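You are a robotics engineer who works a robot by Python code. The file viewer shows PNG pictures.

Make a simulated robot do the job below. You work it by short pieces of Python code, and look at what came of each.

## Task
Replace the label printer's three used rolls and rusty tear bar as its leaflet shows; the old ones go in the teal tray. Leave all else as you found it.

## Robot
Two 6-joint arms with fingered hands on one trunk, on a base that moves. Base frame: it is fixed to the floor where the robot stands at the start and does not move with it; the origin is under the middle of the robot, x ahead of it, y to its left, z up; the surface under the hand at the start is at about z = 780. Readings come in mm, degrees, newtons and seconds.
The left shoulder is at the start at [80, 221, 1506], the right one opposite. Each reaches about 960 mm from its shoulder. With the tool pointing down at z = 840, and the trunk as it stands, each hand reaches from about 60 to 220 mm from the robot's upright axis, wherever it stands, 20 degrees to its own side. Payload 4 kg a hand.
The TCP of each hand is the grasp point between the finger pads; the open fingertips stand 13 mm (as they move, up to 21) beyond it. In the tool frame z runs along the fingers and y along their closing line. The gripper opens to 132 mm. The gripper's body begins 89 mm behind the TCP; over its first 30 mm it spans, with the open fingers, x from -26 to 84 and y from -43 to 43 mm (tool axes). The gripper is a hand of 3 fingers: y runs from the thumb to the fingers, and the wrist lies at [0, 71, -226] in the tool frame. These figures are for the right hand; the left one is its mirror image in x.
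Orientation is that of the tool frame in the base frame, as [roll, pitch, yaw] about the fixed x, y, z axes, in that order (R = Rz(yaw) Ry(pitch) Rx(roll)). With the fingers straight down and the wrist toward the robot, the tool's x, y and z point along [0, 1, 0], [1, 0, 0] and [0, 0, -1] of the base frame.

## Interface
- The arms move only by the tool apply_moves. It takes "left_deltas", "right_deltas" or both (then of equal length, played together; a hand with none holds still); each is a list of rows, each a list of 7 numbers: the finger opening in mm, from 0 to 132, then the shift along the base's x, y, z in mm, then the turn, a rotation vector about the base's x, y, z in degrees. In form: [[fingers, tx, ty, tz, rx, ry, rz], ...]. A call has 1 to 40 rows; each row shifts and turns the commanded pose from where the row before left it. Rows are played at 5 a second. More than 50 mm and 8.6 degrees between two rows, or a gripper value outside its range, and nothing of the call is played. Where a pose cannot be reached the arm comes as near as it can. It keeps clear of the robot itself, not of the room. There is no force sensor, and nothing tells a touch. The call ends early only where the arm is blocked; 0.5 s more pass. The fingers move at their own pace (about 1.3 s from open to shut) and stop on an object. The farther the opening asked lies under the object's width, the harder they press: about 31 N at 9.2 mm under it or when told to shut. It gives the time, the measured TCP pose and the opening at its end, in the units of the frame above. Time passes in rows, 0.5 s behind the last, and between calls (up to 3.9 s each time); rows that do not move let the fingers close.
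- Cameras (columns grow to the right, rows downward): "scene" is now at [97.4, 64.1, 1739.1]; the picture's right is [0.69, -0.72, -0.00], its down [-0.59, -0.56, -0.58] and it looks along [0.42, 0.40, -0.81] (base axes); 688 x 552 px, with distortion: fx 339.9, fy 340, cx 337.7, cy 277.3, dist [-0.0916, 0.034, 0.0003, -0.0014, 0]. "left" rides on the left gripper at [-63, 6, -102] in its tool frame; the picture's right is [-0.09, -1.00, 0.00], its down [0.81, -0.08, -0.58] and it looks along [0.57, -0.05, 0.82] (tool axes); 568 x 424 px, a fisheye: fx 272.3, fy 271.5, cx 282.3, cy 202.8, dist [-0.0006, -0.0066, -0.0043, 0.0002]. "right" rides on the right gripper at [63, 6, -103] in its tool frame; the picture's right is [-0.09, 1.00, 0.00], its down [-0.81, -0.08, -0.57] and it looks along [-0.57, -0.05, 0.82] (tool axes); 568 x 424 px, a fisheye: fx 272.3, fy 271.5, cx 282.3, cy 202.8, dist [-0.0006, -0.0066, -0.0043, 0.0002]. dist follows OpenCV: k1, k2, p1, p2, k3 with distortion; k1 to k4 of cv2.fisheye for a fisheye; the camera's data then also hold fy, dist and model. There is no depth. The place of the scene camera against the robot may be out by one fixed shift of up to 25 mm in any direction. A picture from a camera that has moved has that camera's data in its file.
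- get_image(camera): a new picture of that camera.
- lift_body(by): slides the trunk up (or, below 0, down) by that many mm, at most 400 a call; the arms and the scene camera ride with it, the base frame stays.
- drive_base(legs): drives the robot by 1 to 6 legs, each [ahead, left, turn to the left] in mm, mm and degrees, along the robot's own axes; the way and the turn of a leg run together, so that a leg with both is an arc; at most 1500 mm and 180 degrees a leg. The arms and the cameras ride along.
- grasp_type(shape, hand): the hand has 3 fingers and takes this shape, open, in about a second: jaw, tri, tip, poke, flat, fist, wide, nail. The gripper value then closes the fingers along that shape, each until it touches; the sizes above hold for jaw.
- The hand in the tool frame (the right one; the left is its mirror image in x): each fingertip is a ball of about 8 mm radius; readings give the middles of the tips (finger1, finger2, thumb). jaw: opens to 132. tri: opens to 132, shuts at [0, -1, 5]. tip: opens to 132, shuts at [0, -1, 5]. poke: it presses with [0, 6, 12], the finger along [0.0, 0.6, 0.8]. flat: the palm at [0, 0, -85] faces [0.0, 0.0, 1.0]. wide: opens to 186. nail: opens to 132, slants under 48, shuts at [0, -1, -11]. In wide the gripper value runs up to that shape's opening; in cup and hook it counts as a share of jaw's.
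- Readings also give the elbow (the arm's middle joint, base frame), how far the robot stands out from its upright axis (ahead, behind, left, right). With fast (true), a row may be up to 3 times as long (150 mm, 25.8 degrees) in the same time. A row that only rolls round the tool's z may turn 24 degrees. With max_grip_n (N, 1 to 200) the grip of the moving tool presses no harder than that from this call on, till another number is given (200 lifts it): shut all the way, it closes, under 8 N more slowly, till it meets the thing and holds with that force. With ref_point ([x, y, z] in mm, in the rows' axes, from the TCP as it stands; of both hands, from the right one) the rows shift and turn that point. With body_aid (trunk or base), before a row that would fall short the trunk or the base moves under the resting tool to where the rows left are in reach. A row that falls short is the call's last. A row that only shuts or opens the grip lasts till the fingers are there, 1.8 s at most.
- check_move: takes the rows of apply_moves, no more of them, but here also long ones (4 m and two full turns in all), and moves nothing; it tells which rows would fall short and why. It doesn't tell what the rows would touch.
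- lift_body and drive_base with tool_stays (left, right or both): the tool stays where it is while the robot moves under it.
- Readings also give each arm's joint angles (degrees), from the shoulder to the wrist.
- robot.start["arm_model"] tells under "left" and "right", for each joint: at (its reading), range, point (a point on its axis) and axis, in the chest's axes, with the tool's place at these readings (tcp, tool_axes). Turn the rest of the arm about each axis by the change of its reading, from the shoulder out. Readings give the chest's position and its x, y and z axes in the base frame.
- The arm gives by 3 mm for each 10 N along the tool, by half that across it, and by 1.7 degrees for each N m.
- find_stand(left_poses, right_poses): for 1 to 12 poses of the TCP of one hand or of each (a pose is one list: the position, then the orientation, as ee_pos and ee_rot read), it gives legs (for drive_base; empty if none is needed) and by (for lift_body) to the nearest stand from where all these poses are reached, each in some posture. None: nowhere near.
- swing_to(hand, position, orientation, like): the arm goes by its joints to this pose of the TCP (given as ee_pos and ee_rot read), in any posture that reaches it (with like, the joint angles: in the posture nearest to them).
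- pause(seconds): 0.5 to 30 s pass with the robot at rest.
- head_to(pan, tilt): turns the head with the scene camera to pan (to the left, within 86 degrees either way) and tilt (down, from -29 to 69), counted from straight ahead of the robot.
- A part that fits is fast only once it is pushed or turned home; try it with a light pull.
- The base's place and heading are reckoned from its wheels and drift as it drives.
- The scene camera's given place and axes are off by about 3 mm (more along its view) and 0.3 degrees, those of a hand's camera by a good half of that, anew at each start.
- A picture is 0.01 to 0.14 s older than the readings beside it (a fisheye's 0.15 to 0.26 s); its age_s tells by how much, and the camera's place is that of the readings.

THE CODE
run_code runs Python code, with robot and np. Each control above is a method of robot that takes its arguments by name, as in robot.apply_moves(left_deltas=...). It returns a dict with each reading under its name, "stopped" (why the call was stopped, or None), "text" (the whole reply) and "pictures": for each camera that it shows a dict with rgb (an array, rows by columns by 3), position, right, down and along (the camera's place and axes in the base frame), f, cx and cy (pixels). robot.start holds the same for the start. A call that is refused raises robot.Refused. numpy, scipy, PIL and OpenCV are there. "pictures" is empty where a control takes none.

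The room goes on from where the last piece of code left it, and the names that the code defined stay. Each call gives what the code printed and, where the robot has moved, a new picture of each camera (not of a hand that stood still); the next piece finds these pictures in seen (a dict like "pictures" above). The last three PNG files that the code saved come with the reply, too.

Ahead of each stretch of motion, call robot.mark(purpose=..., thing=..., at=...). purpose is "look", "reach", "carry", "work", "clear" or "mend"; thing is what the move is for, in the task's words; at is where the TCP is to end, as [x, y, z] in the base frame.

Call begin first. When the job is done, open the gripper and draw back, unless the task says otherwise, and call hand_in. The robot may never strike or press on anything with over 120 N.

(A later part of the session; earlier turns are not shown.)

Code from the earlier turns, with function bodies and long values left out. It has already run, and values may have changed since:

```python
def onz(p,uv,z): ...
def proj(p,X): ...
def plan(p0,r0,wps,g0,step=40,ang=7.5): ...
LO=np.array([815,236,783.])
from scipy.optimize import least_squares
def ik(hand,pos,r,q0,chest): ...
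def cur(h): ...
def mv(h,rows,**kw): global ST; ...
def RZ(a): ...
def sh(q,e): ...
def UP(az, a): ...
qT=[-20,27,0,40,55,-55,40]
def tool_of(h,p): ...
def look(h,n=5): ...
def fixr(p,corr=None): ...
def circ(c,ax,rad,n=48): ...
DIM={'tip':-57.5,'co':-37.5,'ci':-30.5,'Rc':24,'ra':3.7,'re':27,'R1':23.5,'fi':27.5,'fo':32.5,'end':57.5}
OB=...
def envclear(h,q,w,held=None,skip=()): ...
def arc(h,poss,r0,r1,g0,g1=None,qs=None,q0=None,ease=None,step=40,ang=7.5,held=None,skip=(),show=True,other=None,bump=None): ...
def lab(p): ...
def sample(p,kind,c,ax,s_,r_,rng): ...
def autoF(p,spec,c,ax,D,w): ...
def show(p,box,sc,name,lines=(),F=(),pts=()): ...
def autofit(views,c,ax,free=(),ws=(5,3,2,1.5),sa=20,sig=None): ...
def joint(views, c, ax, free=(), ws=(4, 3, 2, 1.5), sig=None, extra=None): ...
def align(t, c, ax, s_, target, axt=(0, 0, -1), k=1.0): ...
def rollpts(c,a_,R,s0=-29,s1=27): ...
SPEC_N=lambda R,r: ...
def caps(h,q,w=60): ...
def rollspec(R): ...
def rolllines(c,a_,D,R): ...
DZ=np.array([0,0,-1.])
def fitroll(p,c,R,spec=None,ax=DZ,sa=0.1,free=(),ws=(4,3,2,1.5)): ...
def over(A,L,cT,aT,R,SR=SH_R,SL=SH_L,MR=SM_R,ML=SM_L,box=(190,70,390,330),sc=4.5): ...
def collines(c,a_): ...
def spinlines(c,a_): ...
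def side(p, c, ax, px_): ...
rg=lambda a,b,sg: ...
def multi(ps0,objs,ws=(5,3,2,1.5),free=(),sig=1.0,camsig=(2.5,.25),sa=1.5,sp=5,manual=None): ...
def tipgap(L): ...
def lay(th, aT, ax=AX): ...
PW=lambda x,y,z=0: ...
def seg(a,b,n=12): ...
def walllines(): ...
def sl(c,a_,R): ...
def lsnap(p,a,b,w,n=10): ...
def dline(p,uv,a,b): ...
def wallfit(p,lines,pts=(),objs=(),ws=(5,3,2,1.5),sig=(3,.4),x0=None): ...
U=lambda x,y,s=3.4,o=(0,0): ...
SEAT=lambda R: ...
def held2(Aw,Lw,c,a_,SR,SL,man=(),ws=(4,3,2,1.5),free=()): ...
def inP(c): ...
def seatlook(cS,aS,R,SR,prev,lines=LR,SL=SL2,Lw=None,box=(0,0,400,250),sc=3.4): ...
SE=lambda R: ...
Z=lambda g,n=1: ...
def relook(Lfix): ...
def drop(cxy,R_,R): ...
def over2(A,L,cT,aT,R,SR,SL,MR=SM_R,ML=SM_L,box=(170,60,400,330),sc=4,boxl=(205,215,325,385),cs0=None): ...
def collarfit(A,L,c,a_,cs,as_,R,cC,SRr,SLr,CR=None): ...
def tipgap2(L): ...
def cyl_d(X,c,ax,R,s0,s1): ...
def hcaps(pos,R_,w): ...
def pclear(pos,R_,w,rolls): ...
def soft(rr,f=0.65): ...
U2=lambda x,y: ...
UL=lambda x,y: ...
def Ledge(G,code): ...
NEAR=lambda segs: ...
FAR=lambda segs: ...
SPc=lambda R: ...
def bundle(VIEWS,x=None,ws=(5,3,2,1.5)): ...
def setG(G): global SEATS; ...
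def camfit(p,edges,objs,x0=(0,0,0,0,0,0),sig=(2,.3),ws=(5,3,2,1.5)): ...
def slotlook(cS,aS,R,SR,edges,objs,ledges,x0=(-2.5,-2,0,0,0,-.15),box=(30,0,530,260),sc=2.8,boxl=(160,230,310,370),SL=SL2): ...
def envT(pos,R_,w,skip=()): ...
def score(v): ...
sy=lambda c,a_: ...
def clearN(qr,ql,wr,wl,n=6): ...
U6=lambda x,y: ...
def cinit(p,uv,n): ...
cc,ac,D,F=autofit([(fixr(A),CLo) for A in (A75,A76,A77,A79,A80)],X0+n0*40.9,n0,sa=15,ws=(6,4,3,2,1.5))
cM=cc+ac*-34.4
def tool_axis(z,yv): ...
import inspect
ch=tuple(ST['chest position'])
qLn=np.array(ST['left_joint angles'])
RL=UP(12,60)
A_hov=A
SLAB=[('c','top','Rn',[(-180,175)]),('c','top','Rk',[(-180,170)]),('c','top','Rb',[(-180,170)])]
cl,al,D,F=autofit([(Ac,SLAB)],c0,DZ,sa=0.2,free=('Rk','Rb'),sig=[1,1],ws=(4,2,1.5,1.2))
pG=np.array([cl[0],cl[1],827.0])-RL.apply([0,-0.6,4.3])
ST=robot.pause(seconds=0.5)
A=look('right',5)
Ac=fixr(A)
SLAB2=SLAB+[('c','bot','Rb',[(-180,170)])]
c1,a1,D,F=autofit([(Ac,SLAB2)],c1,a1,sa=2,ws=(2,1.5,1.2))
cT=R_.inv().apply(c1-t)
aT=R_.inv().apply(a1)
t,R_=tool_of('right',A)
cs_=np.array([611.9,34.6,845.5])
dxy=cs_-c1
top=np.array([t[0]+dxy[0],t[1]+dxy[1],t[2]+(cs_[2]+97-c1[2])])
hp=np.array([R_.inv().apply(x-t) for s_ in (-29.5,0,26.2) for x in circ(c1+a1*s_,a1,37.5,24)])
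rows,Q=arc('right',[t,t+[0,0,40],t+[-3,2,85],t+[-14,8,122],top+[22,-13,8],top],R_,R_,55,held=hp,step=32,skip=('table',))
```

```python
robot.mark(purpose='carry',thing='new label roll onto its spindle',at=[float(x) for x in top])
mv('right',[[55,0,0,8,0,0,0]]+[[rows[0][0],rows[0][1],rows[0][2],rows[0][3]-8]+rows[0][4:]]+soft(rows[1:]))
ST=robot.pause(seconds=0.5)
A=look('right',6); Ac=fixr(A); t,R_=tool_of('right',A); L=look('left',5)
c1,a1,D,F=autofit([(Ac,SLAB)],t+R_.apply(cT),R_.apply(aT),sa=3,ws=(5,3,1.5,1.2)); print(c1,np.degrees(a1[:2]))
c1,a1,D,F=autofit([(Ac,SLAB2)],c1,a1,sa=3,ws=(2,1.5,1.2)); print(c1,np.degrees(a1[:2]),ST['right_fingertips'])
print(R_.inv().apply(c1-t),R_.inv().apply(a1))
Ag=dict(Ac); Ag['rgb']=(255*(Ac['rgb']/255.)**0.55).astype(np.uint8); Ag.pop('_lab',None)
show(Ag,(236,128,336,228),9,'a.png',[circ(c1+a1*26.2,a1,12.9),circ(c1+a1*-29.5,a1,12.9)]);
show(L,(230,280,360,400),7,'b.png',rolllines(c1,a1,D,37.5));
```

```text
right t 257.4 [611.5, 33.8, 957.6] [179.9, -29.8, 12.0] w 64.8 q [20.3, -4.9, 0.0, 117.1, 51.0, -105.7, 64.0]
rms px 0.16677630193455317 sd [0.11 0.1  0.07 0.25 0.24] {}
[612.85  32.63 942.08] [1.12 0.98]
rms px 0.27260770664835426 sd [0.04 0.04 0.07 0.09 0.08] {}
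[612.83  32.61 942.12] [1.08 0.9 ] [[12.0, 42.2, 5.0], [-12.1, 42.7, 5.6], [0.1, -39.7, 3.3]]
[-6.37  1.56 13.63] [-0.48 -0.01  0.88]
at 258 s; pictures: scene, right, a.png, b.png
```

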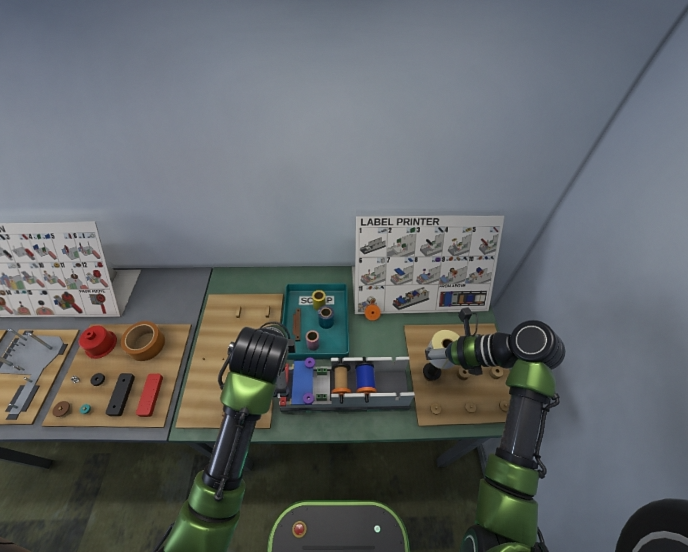

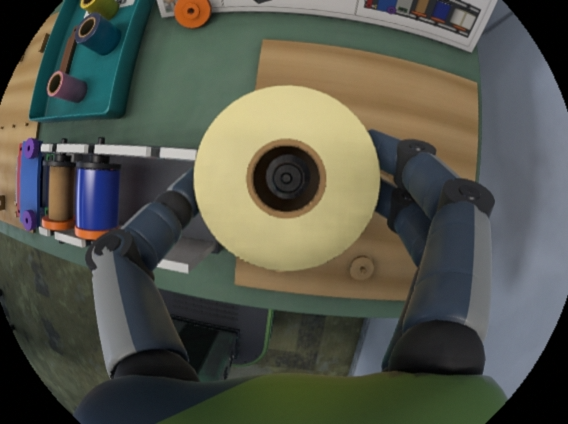

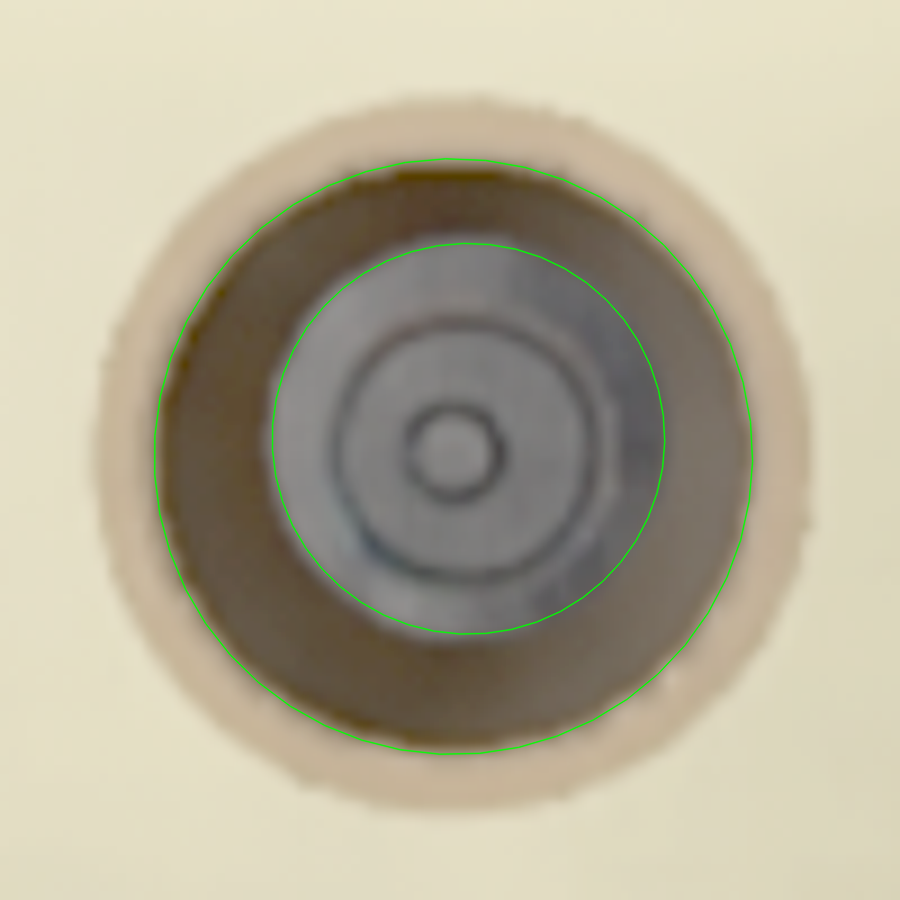

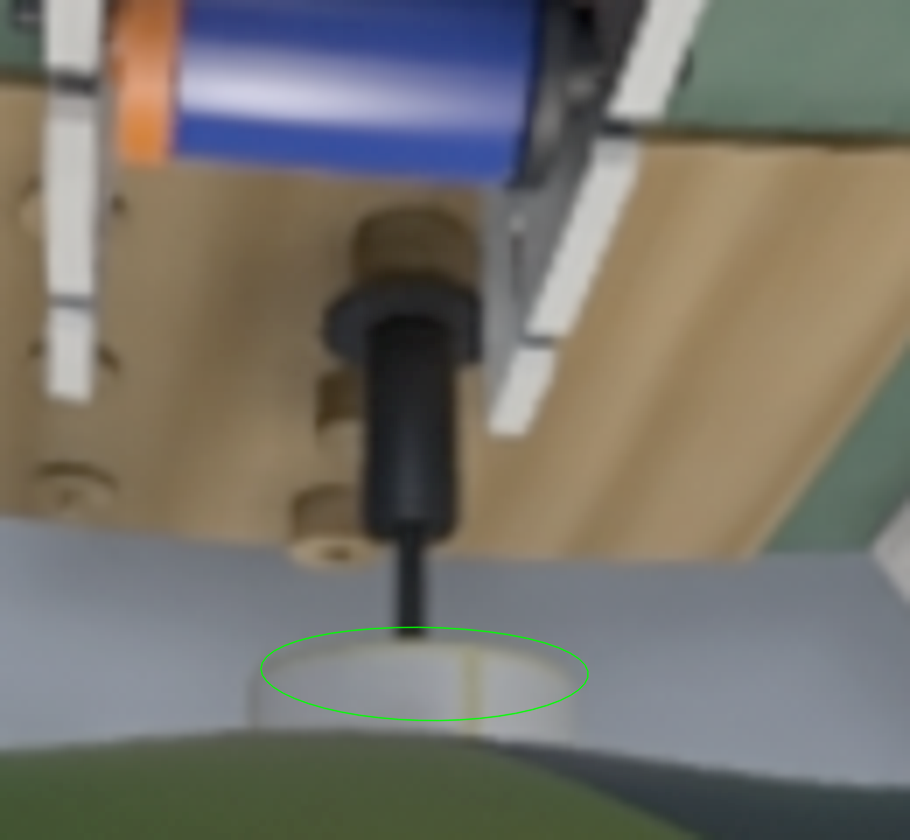

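```python
from scipy.ndimage import map_coordinates
def darkring(p,uv0,r0,w=1.6,n=36):
    g=p['rgb'].astype(float).mean(2); uv0=np.array(uv0,float)
    for it in range(3):
        P_=[]
        for a in np.linspace(0,2*np.pi,n,endpoint=False):
            d=np.array([np.cos(a),np.sin(a)]); rr=np.linspace(r0-w,r0+w,33); X=uv0+rr[:,None]*d
            v=map_coordinates(g,[X[:,1],X[:,0]],order=3); i=np.argmin(v)
            if 0<i<32: P_.append(X[i])
        P_=np.array(P_); o=least_squares(lambda x: np.linalg.norm(P_-x[:2],axis=1)-x[2],np.r_[uv0,r0],loss='soft_l1',f_scale=.3); uv0,r0=o.x[:2],o.x[2]
    return uv0,r0,len(P_)
def through(Ac,c1,a1,cs0,zs=(875.0,903.5)):
    out=[]
    for z,r_ in zip(zs,(11.2,3.5)):
        P0=np.array([cs0[0],cs0[1],z]); uv=np.array(proj(Ac,P0)).ravel(); r0=272*r_/np.linalg.norm(P0-Ac['position'])
        uv,r1,n=darkring(Ac,uv,r0); P_=onz(Ac,uv,z); s_=(z-c1[2])/a1[2]
        print('z',z,'px',uv,round(r1,2),n,'r mm %.2f'%(r1*np.linalg.norm(P_-Ac['position'])/272),P_,'roll axis there',c1+a1*s_); out.append(P_)
    return out
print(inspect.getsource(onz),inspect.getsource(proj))
m_,tp=through(Ac,c1,a1,onz(Ac,U(464,451,9,(236,128)),880))
print(Ac['position'],'spindle tilt',np.degrees((m_-tp)[:2]/28.5))
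```

```text
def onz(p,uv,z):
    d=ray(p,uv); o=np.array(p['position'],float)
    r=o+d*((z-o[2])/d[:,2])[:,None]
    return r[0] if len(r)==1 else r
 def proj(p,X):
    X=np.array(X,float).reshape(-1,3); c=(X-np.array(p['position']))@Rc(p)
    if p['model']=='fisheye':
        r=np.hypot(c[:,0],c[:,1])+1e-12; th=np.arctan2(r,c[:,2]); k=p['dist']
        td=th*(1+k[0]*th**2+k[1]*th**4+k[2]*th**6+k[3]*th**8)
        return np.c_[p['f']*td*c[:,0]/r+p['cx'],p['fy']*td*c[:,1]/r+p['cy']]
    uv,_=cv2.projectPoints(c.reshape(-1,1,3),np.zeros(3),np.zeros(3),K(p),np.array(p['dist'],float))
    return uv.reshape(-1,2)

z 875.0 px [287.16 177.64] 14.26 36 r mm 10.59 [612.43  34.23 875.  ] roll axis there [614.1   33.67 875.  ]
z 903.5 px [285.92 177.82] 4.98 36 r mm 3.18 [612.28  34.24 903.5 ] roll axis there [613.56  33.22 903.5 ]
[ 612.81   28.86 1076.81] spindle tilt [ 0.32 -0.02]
at 258 s; pictures: none, as the robot has not moved
```

```python
axt=np.array([0.003,0,-1]); axt/=np.linalg.norm(axt)
d,rv=align(t,c1,a1,26.2,[612.4,34.2,880.5],axt); print(d,rv)
robot.mark(purpose='carry',thing='new label roll onto its spindle',at=[float(x) for x in t+d])
mv('right',[[55,d[0],d[1],d[2]*.3]+[float(x) for x in rv],[55,0,0,d[2]*.45,0,0,0],[55,0,0,d[2]*.25,0,0,0]])
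ST=robot.pause(seconds=0.5)
def labelfit():
    global A,Ac,t,R_,c1,a1
    A=look('right',6); Ac=fixr(A); t,R_=tool_of('right',A); DIM['Rn']=37.5
    c1,a1,D,F=autofit([(Ac,SLAB)],t+R_.apply(cT),R_.apply(aT),sa=3,ws=(5,3,1.5,1.2)); print(c1,np.degrees(a1[:2]),'in tool',R_.inv().apply(c1-t),R_.inv().apply(a1))
    Ag=dict(Ac); Ag['rgb']=(255*(Ac['rgb']/255.)**0.55).astype(np.uint8); Ag.pop('_lab',None)
    show(Ag,(236,128,336,228),9,'a.png',[circ(c1+a1*26.2,a1,12.9),circ(c1+a1*-29.5,a1,12.9)])
cT=R_.inv().apply(c1-t); aT=R_.inv().apply(a1)
labelfit()
m_,tp=through(Ac,t+R_.apply(cT),R_.apply(aT),(t+R_.apply(cT)+R_.apply(aT)*26)[:2]); print('spindle tilt',np.degrees((m_-tp)[:2]/28.5),np.degrees(R_.apply(aT)[:2]))
```

```text
[ -0.27   1.83 -35.42] [-0.9   0.91 -0.  ]
right t 259.0 [612.1, 36.3, 922.2] [179.2, -28.6, 12.3] w 64.8 q [19.3, -5.8, 0.0, 112.5, 48.6, -102.2, 60.6]
rms px 0.19306100219544575 sd [0.11 0.1  0.07 0.25 0.24] {}
[612.77  35.61 906.29] [-0.07  0.17] in tool [-6.42  1.54 13.69] [-0.48 -0.01  0.88]
z 875.0 px [287.63 176.47] 17.43 36 r mm 10.65 [612.59  35.62 875.  ] roll axis there [612.77  35.64 875.  ]
z 903.5 px [286.89 177.66] 6.51 36 r mm 3.30 [612.43  35.6  903.5 ] roll axis there [612.79  35.6  903.5 ]
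spindle tilt [0.33 0.05] [-0.04  0.09]
at 259 s; pictures: scene, right, a.png
```

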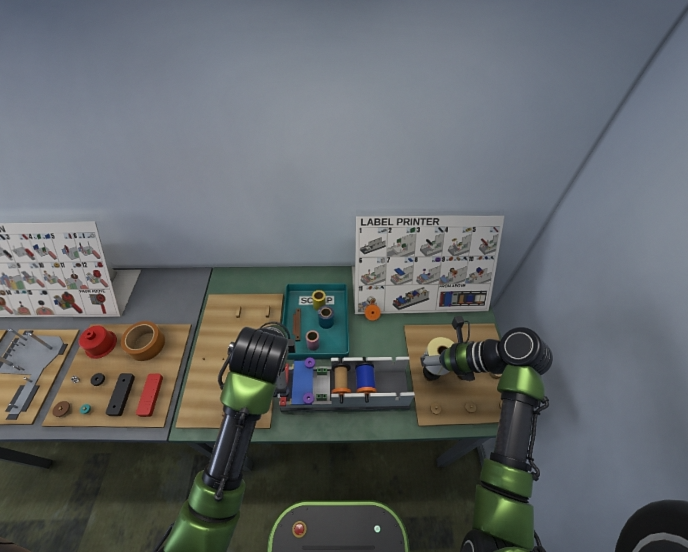

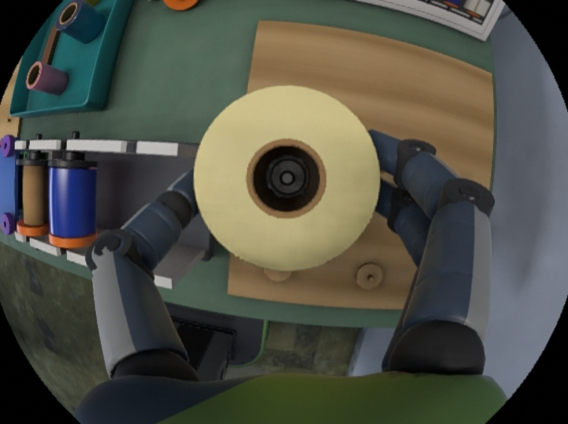

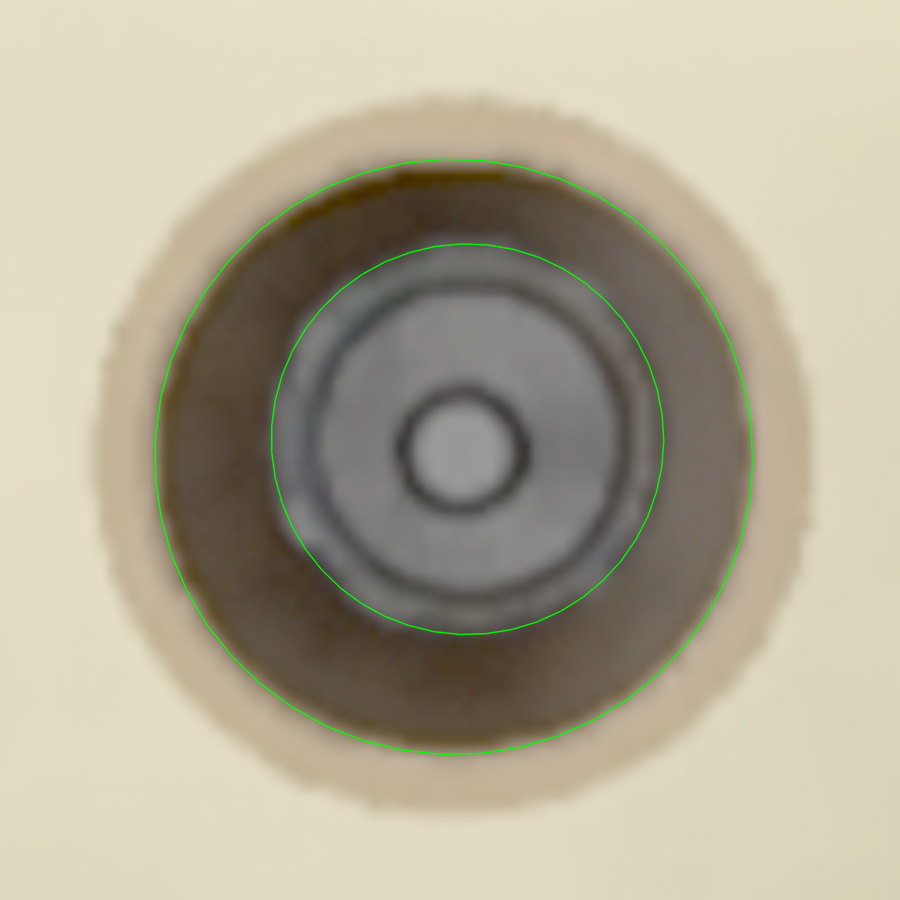

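```python
robot.mark(purpose='work',thing='new label roll down its spindle',at=[612.1,36.3,862.0])
mv('right',[[55,0,0,dz,0,0,0] for dz in (-4,-5,-7,-9,-10,-9,-7,-5,-3)])
ST=robot.pause(seconds=0.5)
labelfit(); L=look('left',5)
c_,a_,D,F=autofit([(Ac,[('c','tip','ra',[(-180,170)])])],c1,DZ,sa=.3,ws=(2,1.5,1.2)); print(c_)
show(L,(230,280,360,400),7,'b.png');
```

```text
right t 261.6 [612.0, 35.7, 862.7] [179.3, -28.6, 12.3] w 64.8 q [19.2, -6.5, 0.0, 103.3, 47.5, -95.5, 53.2]
rms px 0.18595737348333224 sd [0.11 0.1  0.07 0.25 0.24] {}
[613.89  35.97 848.2 ] [0.07 0.14] in tool [-6.37  1.57 13.71] [-0.48 -0.01  0.88]
rms px 0.13203685727973 sd [0.31 0.31 0.51 0.3  0.3 ] {}
[613.35  35.78 849.59]
at 262 s; pictures: scene, right, a.png, b.png
```

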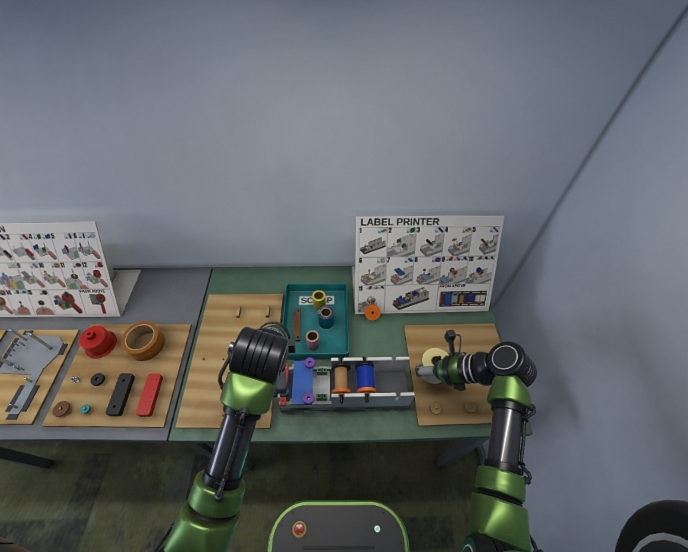

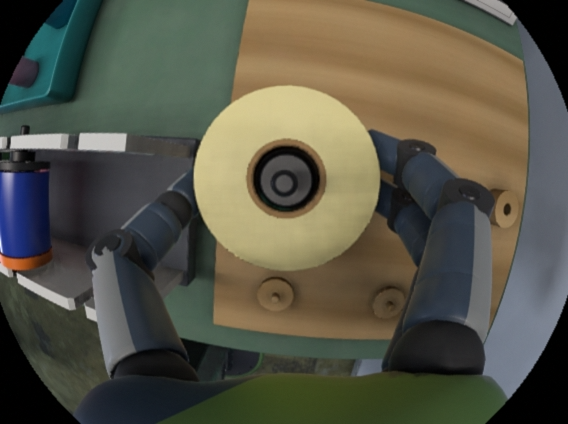

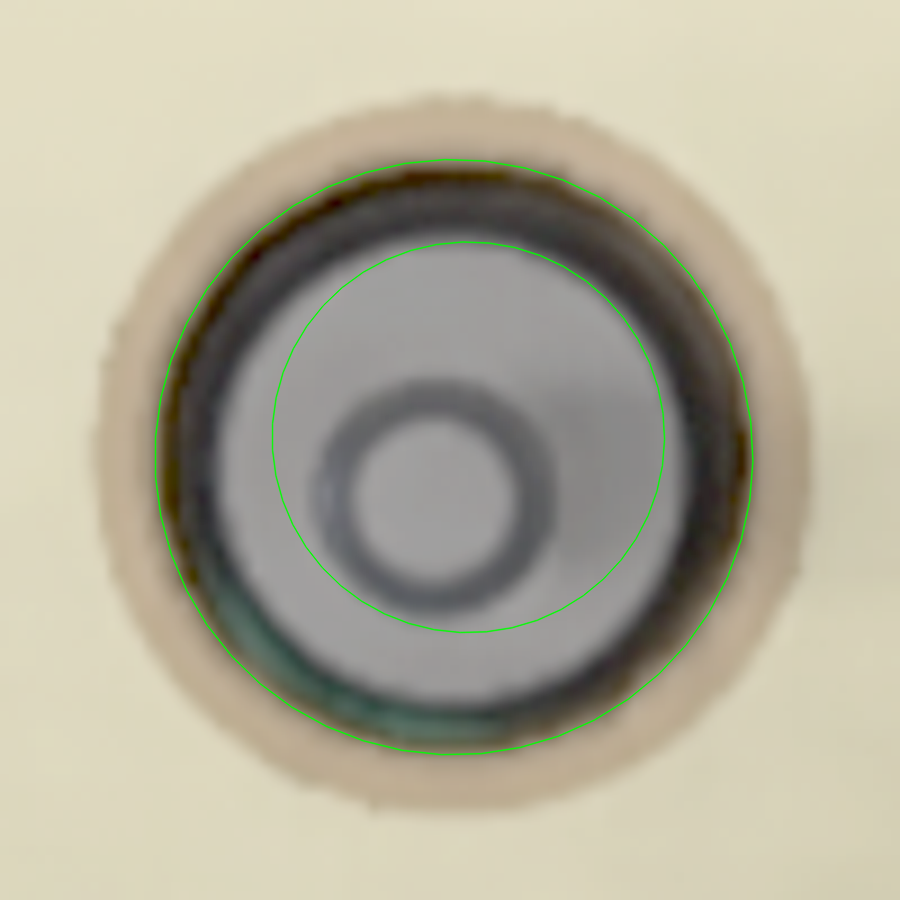

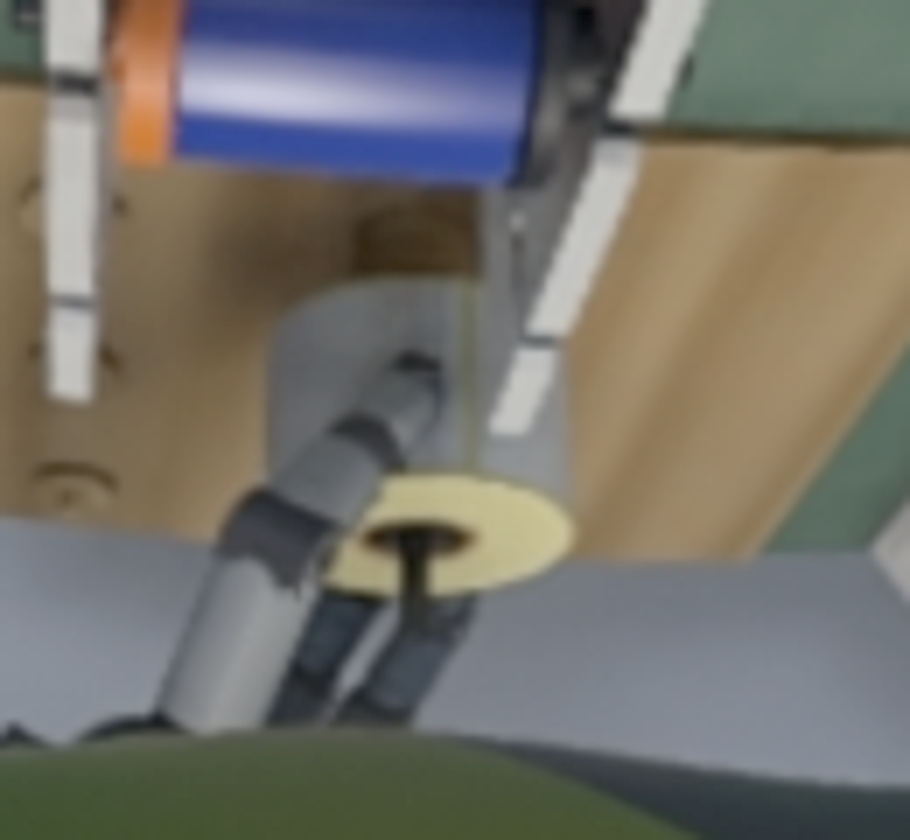

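```python
mv('right',[[55,0,0,-2.5,0,0,0],[55,0,0,0,0,0,0]])
robot.mark(purpose='clear',thing='new label roll',at=[612.0,35.7,860.5])
mv('right',[[72,0,0,0,0,0,0],[82,0,0,0,0,0,0]])
ST=robot.pause(seconds=0.5)
labelfit(); A_lab=A
DIM['Rt']=2.6
cs1,as1,D,F=autofit([(Ac,[('c','tip','Rt',[(-180,170)]),('c','mt','Rmt',[(-180,170)])])],c1+[-.3,0,0],DZ,sa=1,ws=(2,1.5,1.2),free=('Rt',),sig=[1]); print(cs1,np.degrees(as1[:2]))
show(Ac,(236,128,336,228),9,'a.png',[circ(c1+a1*-29.5,a1,12.9),circ(cs1+as1*-58.8,as1,D['Rt']),circ(cs1+as1*-30.5,as1,10.2)],F[0]);
```

```text
right t 262.6 [610.4, 36.1, 860.0] [179.3, -28.6, 12.2] w 64.8 q [19.3, -6.7, 0.0, 102.9, 47.5, -95.2, 52.8]
right t 264.0 [610.2, 36.2, 860.3] [179.2, -28.6, 12.3] w 80.9 q [19.3, -6.7, 0.0, 103.0, 47.4, -95.2, 52.8]
rms px 0.24122668286923998 sd [0.12 0.1  0.07 0.27 0.24] {}
[612.01  34.44 844.79] [0.03 0.17] in tool [-6.35  1.35 13.97] [-0.48 -0.01  0.88]
rms px 0.0836033654218487 sd [0.08 0.08 0.25 0.11 0.1 ] {'Rt': np.float64(2.56)}
[612.44  34.4  843.22] [0.33 0.07]
at 265 s; pictures: scene, right, a.png
```

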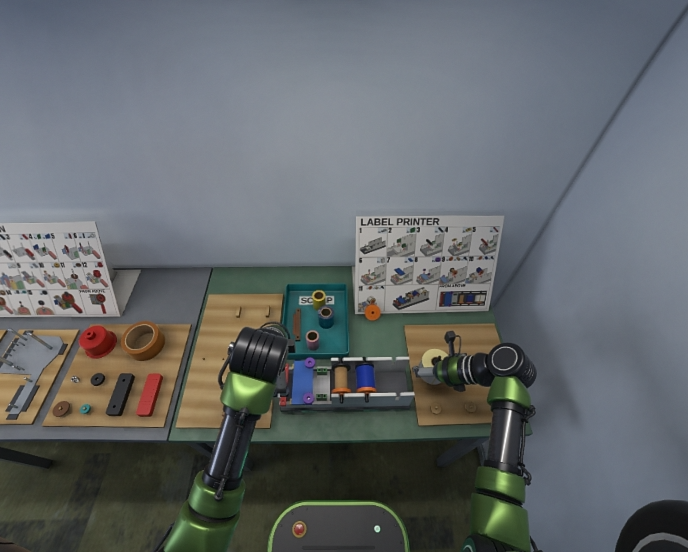

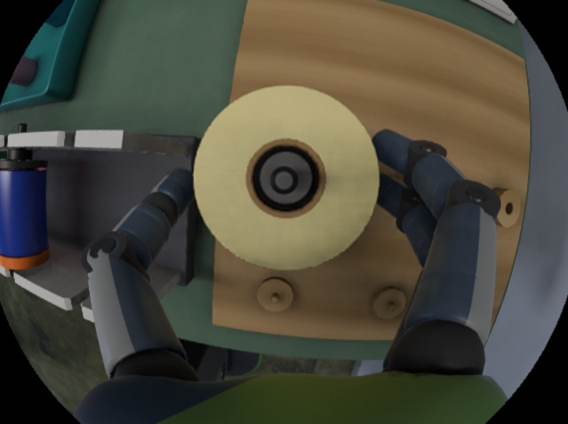

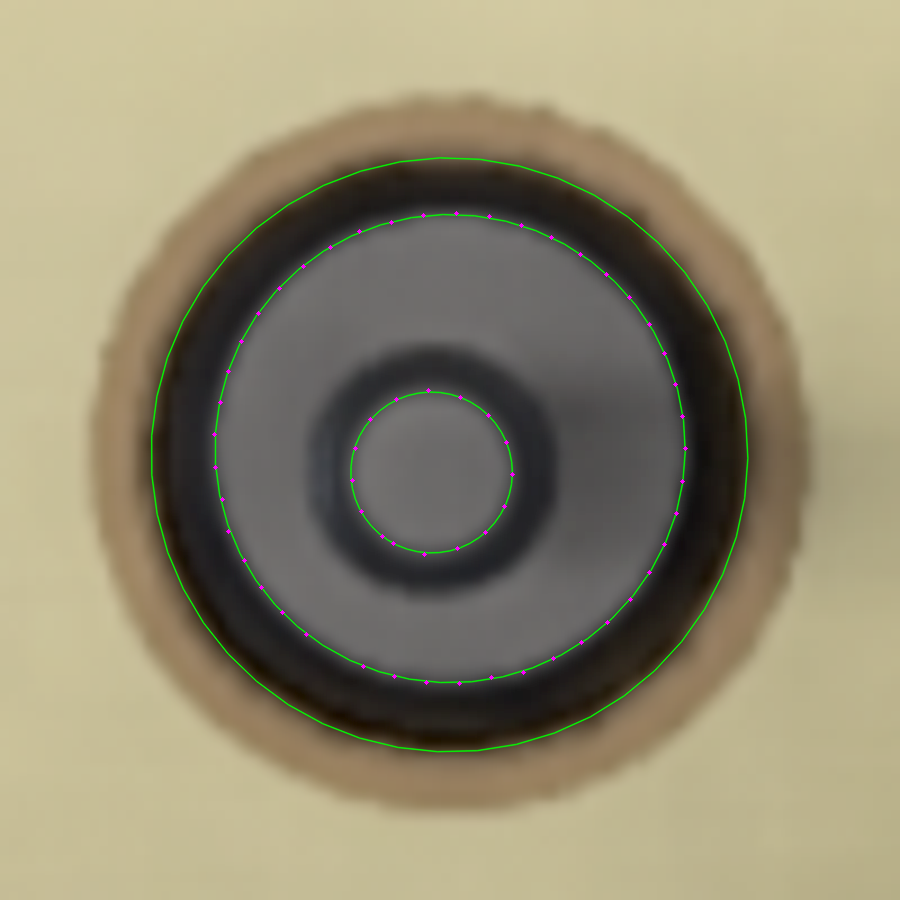

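```python
cLab=c1.copy(); tipS=cs1+as1*-58.8
Ah=fixr(A_hov); cc0=cM+ac*34.35
uv=proj(Ah,cM)[0]; print(uv,cM,ac)
CS=[('c','co','Rc',[(-180,170)]),('c','ho','rh',[(-180,150)]),('c','ho','Rh',[(-180,150)])]
cc,aa,D,F=autofit([(Ah,[('c','co','Rc',[(-180,170)]),('c','ho','rh',[(-180,150)])])],cc0,ac,sa=3,ws=(4,3,2,1.5)); print(cc+aa*-34.35,aa)
show(Ah,(int(uv[0])-40,max(int(uv[1])-40,0),int(uv[0])+40,int(uv[1])+40),10,'a.png',[circ(cc+aa*s_,aa,r_) for s_,r_ in ((-38.1,24),(-30.6,24),(-40.9,11),(-40.9,4.5))],F[0]);
```

```text
[112.03  41.18] [811.25 180.34 799.13] [ 0.69  0.07 -0.72]
rms px 0.26622959457656203 sd [0.56 1.3  1.13 0.62 0.62] {}
[809.5  179.08 798.76] [ 0.71  0.05 -0.7 ]
at 265 s; pictures: a.png
```

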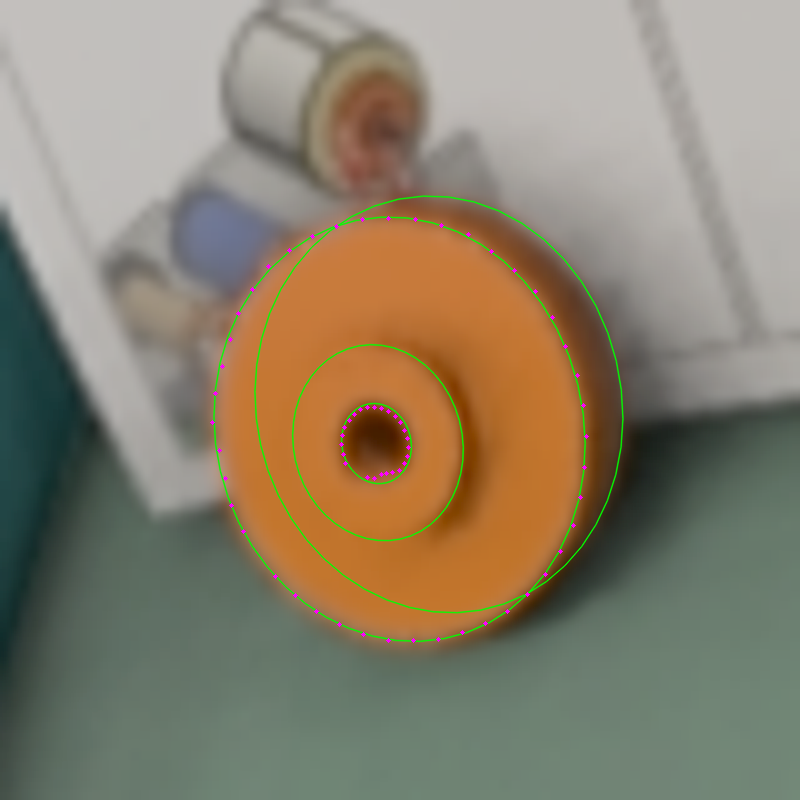

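```python
OB['label']=('c',[612,34.4],37.5,875); OB['spindle']=('c',[612,34.4],5,905); OB.pop('mand',None); OB.pop('flange',None)
cM2=np.array([810.3,179.7,799.0]); ac2=np.array([.70,.06,-.71]); ac2/=np.linalg.norm(ac2)
def collarR(ac_,roll):
    az=np.degrees(np.arctan2(ac_[1],ac_[0])); a=np.degrees(np.arcsin(-ac_[2])); return UP(az,a)*RZ(roll)
nL=np.array([-.866,0,.5])
for roll in (-10,-5,0,5,10):
    Rg=collarR(ac2,roll); p=cM2-Rg.apply([0,-1.3,4+1.2]); out=[]
    for w in (58,43):
        T3=[p+Rg.apply(x) for x in ([12,w/2+8,4],[-12,w/2+8,4],[0,-w/2-9,4])]
        out.append([(round(x[2]-780-8,1),round((x-LO)@nL-8,1)) for x in T3])
    q,e=ik('right',p,Rg,qT,ch); print(roll,np.round(p,1),sh(q,e),[[(float(a),float(b)) for a,b in o] for o in out],envclear('right',q,58,None,('table','leaf')))
for az in (-20,0,12,25,40):
    Rd=UP(az,90); p=np.array([612,34.4,884]); q,e=ik('right',p,Rd,[19,-6,0,103,47,-95,53],ch); q2,e2=ik('right',p+[0,0,45],Rd,q,ch); print(az,sh(q,e),sh(q2,e2),envT(p,Rd,56,('label','spindle')))
```

```text
-10 [806.9 178.1 802.9] [-5, 16, 0, 60, 52, -54, 40] [[(24.8, -2.2), (8.2, 3.6), (7.4, 9.6)], [(23.9, -1.4), (7.3, 4.5), (8.3, 8.7)]] [(17, 'thm', 'trayR'), (18, 'thb', 'trayR')]
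-5 [806.8 178.1 802.8] [-5, 16, 0, 60, 55, -52, 42] [[(22.6, -1.5), (5.8, 4.6), (9.6, 8.8)], [(22.1, -0.8), (5.3, 5.3), (10.1, 8.0)]] [(17, 'thm', 'trayR'), (20, 'tha', 'trayR')]
0 [806.8 178.1 802.7] [-5, 15, 0, 60, 58, -49, 43] [[(20.3, -0.7), (3.4, 5.5), (11.9, 7.9)], [(20.3, -0.2), (3.4, 6.1), (11.9, 7.4)]] [(17, 'thm', 'trayR'), (19, 'tha', 'trayR')]
5 [806.7 178.1 802.6] [-5, 15, 0, 60, 62, -47, 44] [[(17.9, 0.1), (1.1, 6.5), (14.1, 7.1)], [(18.4, 0.5), (1.6, 6.9), (13.6, 6.7)]] [(17, 'wrist', 'printer'), (18, 'thm', 'trayR')]
10 [806.6 178.1 802.5] [-5, 14, 0, 60, 66, -44, 45] [[(15.5, 0.9), (-1.1, 7.4), (16.3, 6.2)], [(16.4, 1.1), (-0.2, 7.6), (15.4, 6.0)]] [(11, 'wrist', 'printer'), (19, 'thm', 'trayR')]
-20 [13, 3, 0, 101, 40, -96, 104] [13, 4, 0, 107, 41, -102, 109] [(16, 'tha', 'printer'), (17, 'thm', 'printer')]
0 [13, 7, 0, 96, 41, -108, 89] [13, 8, 0, 102, 43, -114, 94] [(14, 'tha', 'printer'), (15, 'thm', 'printer')]
12 [12, 9, 0, 94, 40, -115, 79] [11, 8, 0, 100, 41, -115, 84] ERR 26 [(15, 'tha', 'printer'), (15, 'thm', 'printer')]
25 [10, 9, 0, 90, 36, -115, 68] ERR 33 [9, 8, 0, 97, 38, -115, 73] ERR 59 [(18, 'tha', 'printer'), (18, 'thm', 'printer')]
40 [7, 10, 0, 87, 30, -115, 55] ERR 66 [6, 7, 0, 94, 32, -115, 59] ERR 94 [(23, 'tha', 'printer'), (23, 'thm', 'printer')]
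at 265 s; pictures: none, as the robot has not moved
```

```python
Rg=collarR(ac2,4); pC=cM2-Rg.apply([0,-1.3,4+1.2]); pre=pC-ac2*36
t,R_=cur('right'); t1=t+[0,0,44]
r1=plan(t,R_,[(t1,R_,82,22)],82)
r2,Q=arc('right',[t1,t1+[14,8,32],[680,95,935],[740,160,885],pre],R_,Rg,82,60,qs=(ST['right_joint angles'],[-5,15,0,60,62,-47,44]),other=qLn,step=42)
print(robot.check_move(right_deltas=r1+soft(r2))['text'])
```

```text
[628.  46. 936.] [18, -5, 0, 113, 50, -99, 62] (33, 'f2a', 'spindle') (291, 'thb', 'palm')
[658.  74. 936.] [13, -3, 0, 110, 50, -92, 63] (39, 'f2a', 'spindle') (269, 'thb', 'palm')
[688. 103. 934.] [8, -1, 0, 106, 50, -85, 64] (55, 'f2a', 'label') (245, 'thb', 'thb')
[711. 132. 917.] [3, 0, 0, 101, 50, -76, 64] (65, 'f2m', 'label') (223, 'thb', 'thm')
[734. 156. 892.] [-1, 2, 0, 93, 50, -67, 62] (66, 'f2b', 'printer') (213, 'thb', 'thm')
[759. 170. 862.] [-3, 5, 0, 84, 53, -58, 57] (50, 'link', 'printer') (214, 'palm', 'thm')
[781. 176. 828.] [-5, 9, 0, 73, 57, -51, 51] (20, 'f2a', 'table') (218, 'link', 'thm')
right 7 rows; ik err 0.0 env (20, 'f2a', 'table') arms (213, 'thb', 'thm') j6 99 j7 64
every row is in reach
right fingertips at the last pose, as now bent (base frame): [[796.0, 127.0, 831.0], [779.0, 127.0, 814.0], [783.0, 226.0, 828.0]]
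at 265 s; pictures: scene
```

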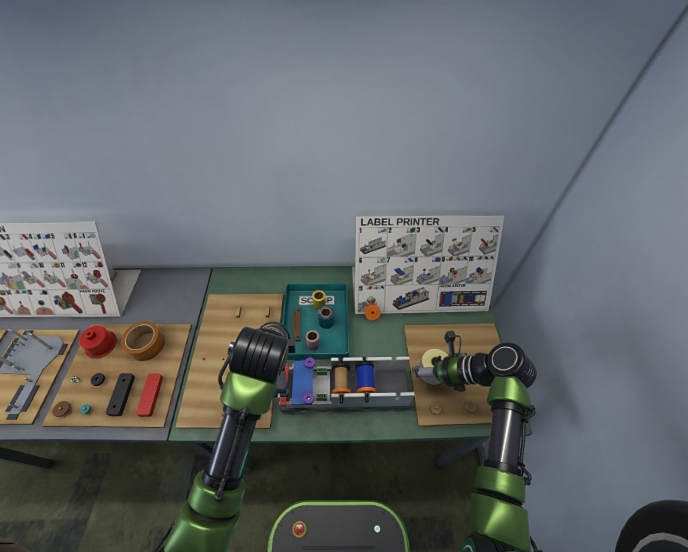

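```python
robot.mark(purpose='mend',thing='fallen orange collar of the label spindle',at=[float(x) for x in pre])
mv('right',r1+soft(r2)); ST=robot.pause(seconds=0.5)
A=look('right',6); Ac=fixr(A); t,R_=tool_of('right',A)
uv=proj(Ac,cM2)[0]; print(uv)
CSR=[('c','co','Rc',[(-180,170)]),('c','ci','Rc',[(-55,55)]),('c','ho','rh',[(-180,150)])]
cc,aa,D,F=autofit([(Ac,CSR)],cM2+ac2*34.35,ac2,sa=3,ws=(6,4,2,1.5)); print(cc+aa*-34.35,aa)
show(Ac,(int(uv[0])-110,int(uv[1])-90,int(uv[0])+110,int(uv[1])+110),4.5,'a.png',[circ(cc+aa*s_,aa,r_) for s_,r_ in ((-38.1,24),(-30.6,24),(-40.9,11),(-40.9,4.5))],F[0]);
```

```text
right t 267.3 [781.1, 175.2, 826.7] [-176.0, -44.7, -0.6] w 59.5 q [-4.5, 8.4, 0.0, 73.3, 56.7, -50.8, 50.7]
[280.38 145.01]
rms px 0.29042116224989 sd [0.17 0.31 0.43 0.44 0.49] {}
[811.18 178.97 799.08] [ 0.7   0.04 -0.71]
at 268 s; pictures: scene, right, a.png
```

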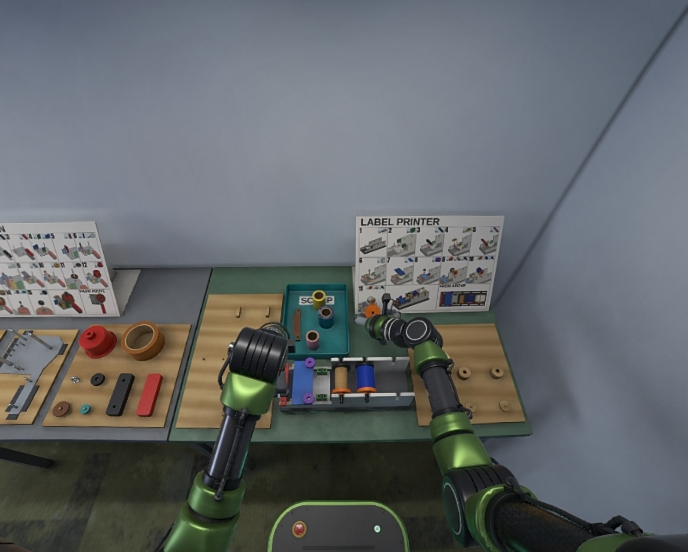

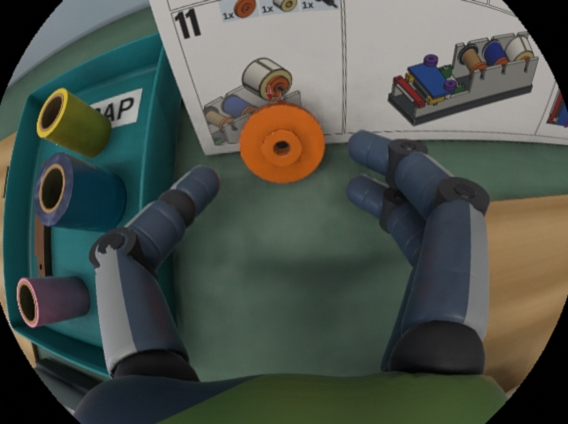

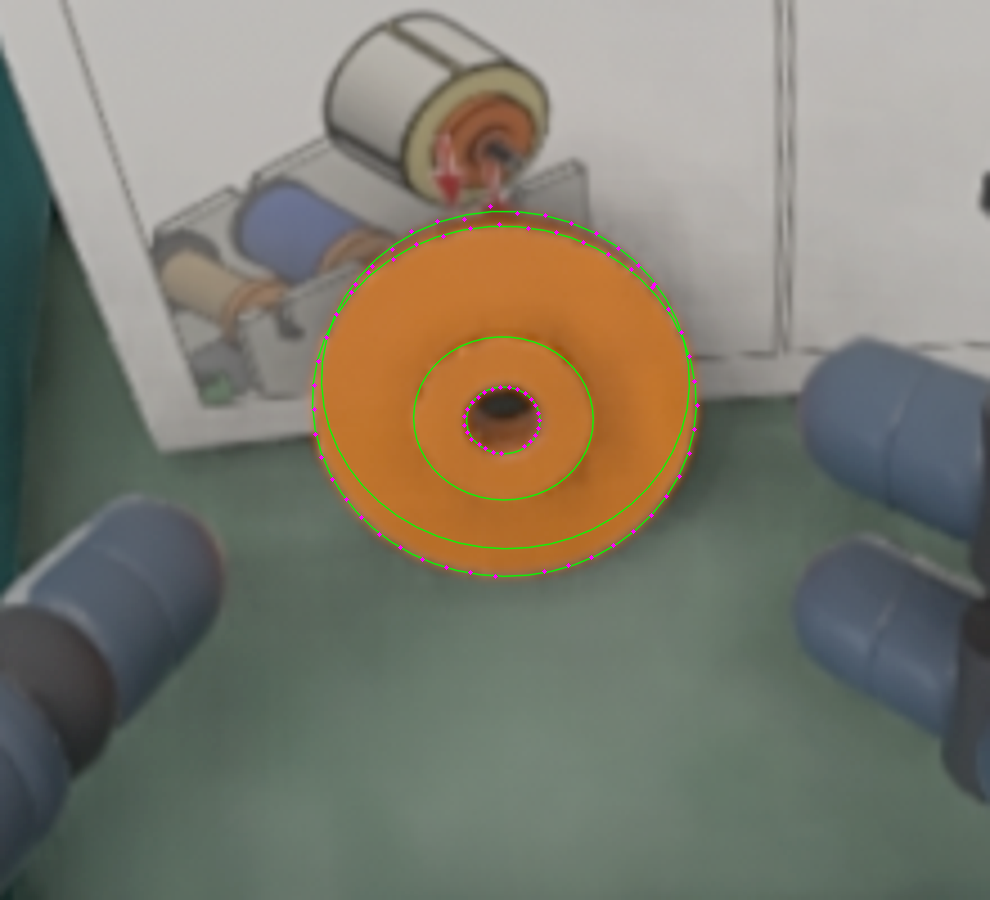

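```python
o=(int(uv[0])-110,int(uv[1])-90)
for x,y in ((162,451),(300,438),(710,399),(800,395)): print(onz(Ac,U(x,y,4.5,o),781))
print(onz(Ac,[450,141],781),onz(Ac,[540,143],781))
tips=np.array(ST['right_fingertips']); print(tips)
Ls=[]
for k,x in enumerate(tips):
    P_=t+R_.apply(x); d_=P_-Ac['position']; Ls.append(circ(P_,d_,8.5 if k==2 else 7.7))
show(Ac,(160,100,420,240),4.2,'a.png',Ls);
```

```text
[815.21 232.69 781.  ]
[815.12 210.9  781.  ]
[816.81 151.54 781.  ]
[816.87 138.61 781.  ]
[817.4   63.89 781.  ] [820.4  -38.86 781.  ]
[[ 12.1  37.6   4.6]
 [-11.5  38.3   4.4]
 [  0.4 -38.8   3.7]]
at 268 s; pictures: a.png
```

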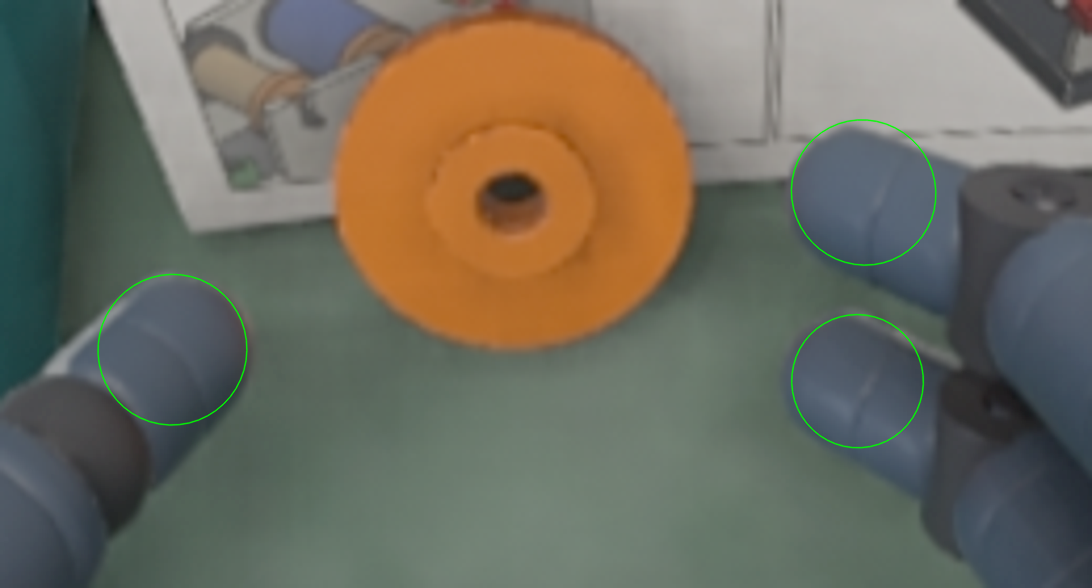

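```python
cM3=cc+aa*-34.35; a3=np.degrees(np.arcsin(-aa[2])); Rg=UP(2.5,a3)*RZ(6); pC=cM3-Rg.apply([0,1.3,4.9]); print(pC,a3,pC-t)
robot.mark(purpose='mend',thing='fallen orange collar of the label spindle',at=[float(x) for x in pC])
rows=plan(t,R_,[(pC-aa*20,Rg,56,20),(pC-aa*7,Rg,56,14),(pC,Rg,56,4)],60)
mv('right',rows); ST=robot.pause(seconds=0.5)
A=look('right',6); Ac=fixr(A); t,R_=tool_of('right',A)
cc,aa,D,F=autofit([(Ac,CSR)],cc,aa,sa=3,ws=(6,4,2,1.5)); print(cc+aa*-34.35,aa,'in tool',R_.inv().apply(cc+aa*-34.35-t),R_.inv().apply(aa),ST['right_fingertips'])
show(Ac,(160,90,420,270),4.2,'a.png',[circ(cc+aa*s_,aa,r_) for s_,r_ in ((-38.1,24),(-30.6,24),(-40.9,11),(-40.9,4.5))],F[0]);
```

```text
[807.78 180.11 802.66] 45.349015745890384 [ 25.84   4.11 -25.62]
right t 268.9 [806.3, 181.8, 804.2] [-174.3, -44.7, -5.8] w 55.8 q [-5.8, 13.7, 0.0, 61.8, 61.6, -43.4, 46.8]
rms px 0.6616739215343167 sd [0.31 0.81 0.52 0.7  1.23] {}
[809.89 178.54 804.89] [ 0.62  0.08 -0.78] in tool [2.56 1.88 0.9 ] [-0.12 -0.04  0.99] [[12.2, 35.4, 5.4], [-12.5, 35.0, 5.0], [-0.2, -37.2, 4.6]]
at 270 s; pictures: scene, right, a.png
```

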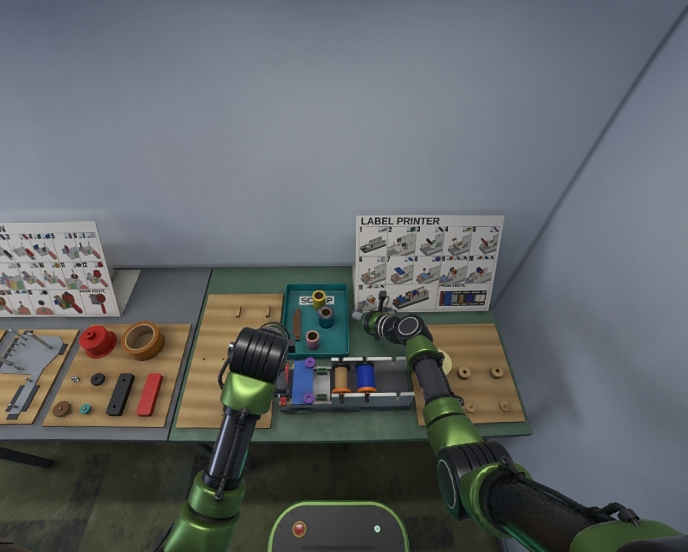

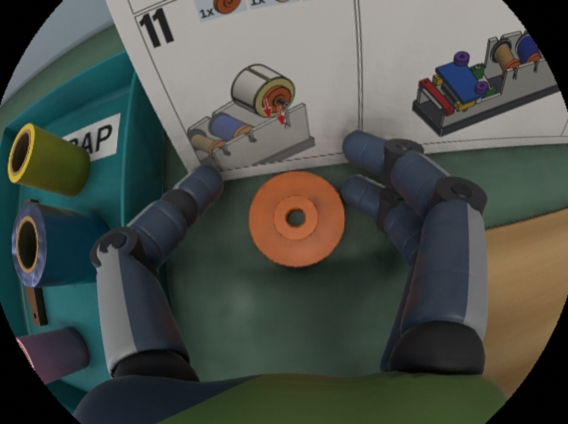

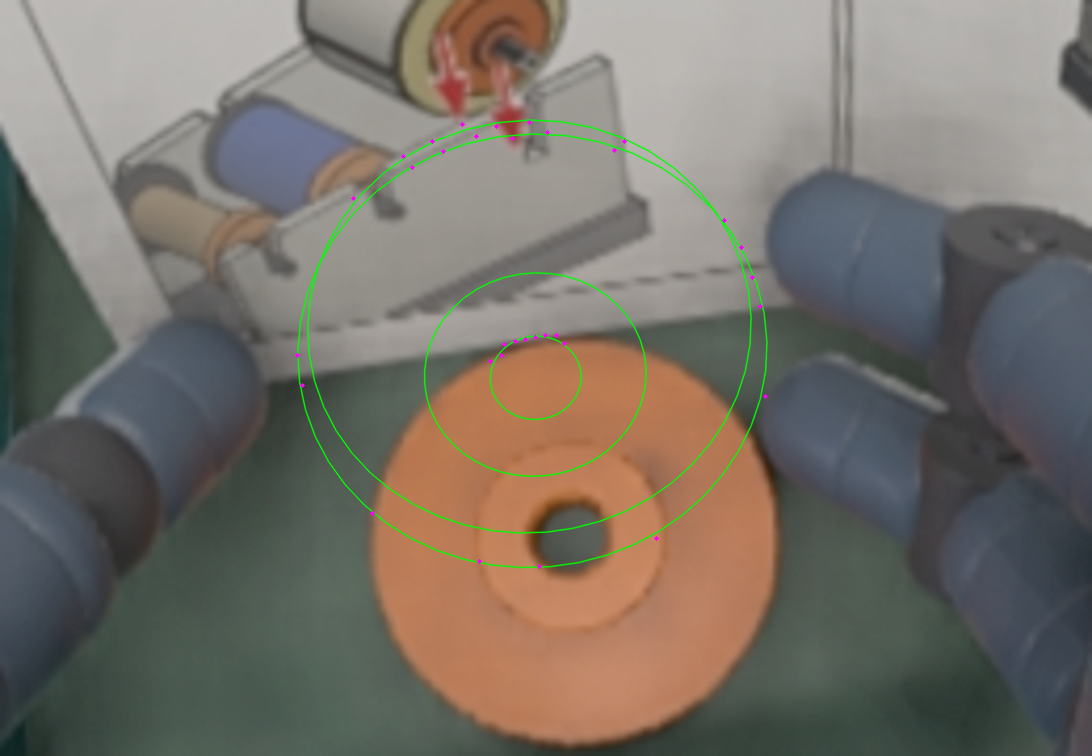

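```python
A_flat=A
c0=onz(Ac,[296,218],789.5); print(c0)
CSF=[('c','co','Rc',[(-180,170)]),('c','ho','rh',[(-180,150)]),('c','ho','Rh',[(-180,150)])]
cc,aa,D,F=autofit([(Ac,CSF)],c0+DZ*40,DZ,sa=2,ws=(6,4,2,1.5)); print(cc+aa*-34.35,aa,'underside',cc+aa*-30.6)
show(Ac,(160,110,420,290),4.2,'a.png',[circ(cc+aa*s_,aa,r_) for s_,r_ in ((-38.1,24),(-30.6,24),(-40.9,11),(-40.9,4.5))],F[0]);
o=(160,90)
for x,y in ((275,380),(400,358),(650,322),(780,305)): print(onz(Ac,U(x,y,4.2,o),781))
print(onz(Ac,[450,151],781),onz(Ac,[540,142],781))
```

```text
[791.81 177.55 789.5 ]
rms px 0.6080764669187996 sd [0.42 0.46 0.22 0.64 0.72] {}
[792.43 178.01 781.6 ] [ 0.02 -0.01 -1.  ] underside [792.51 177.99 777.85]
[818.   214.69 781.  ]
[818.51 197.66 781.  ]
[818.87 165.49 781.  ]
[819.06 148.87 781.  ]
[819.65  85.47 781.  ] [822.42  -0.72 781.  ]
at 270 s; pictures: a.png
```

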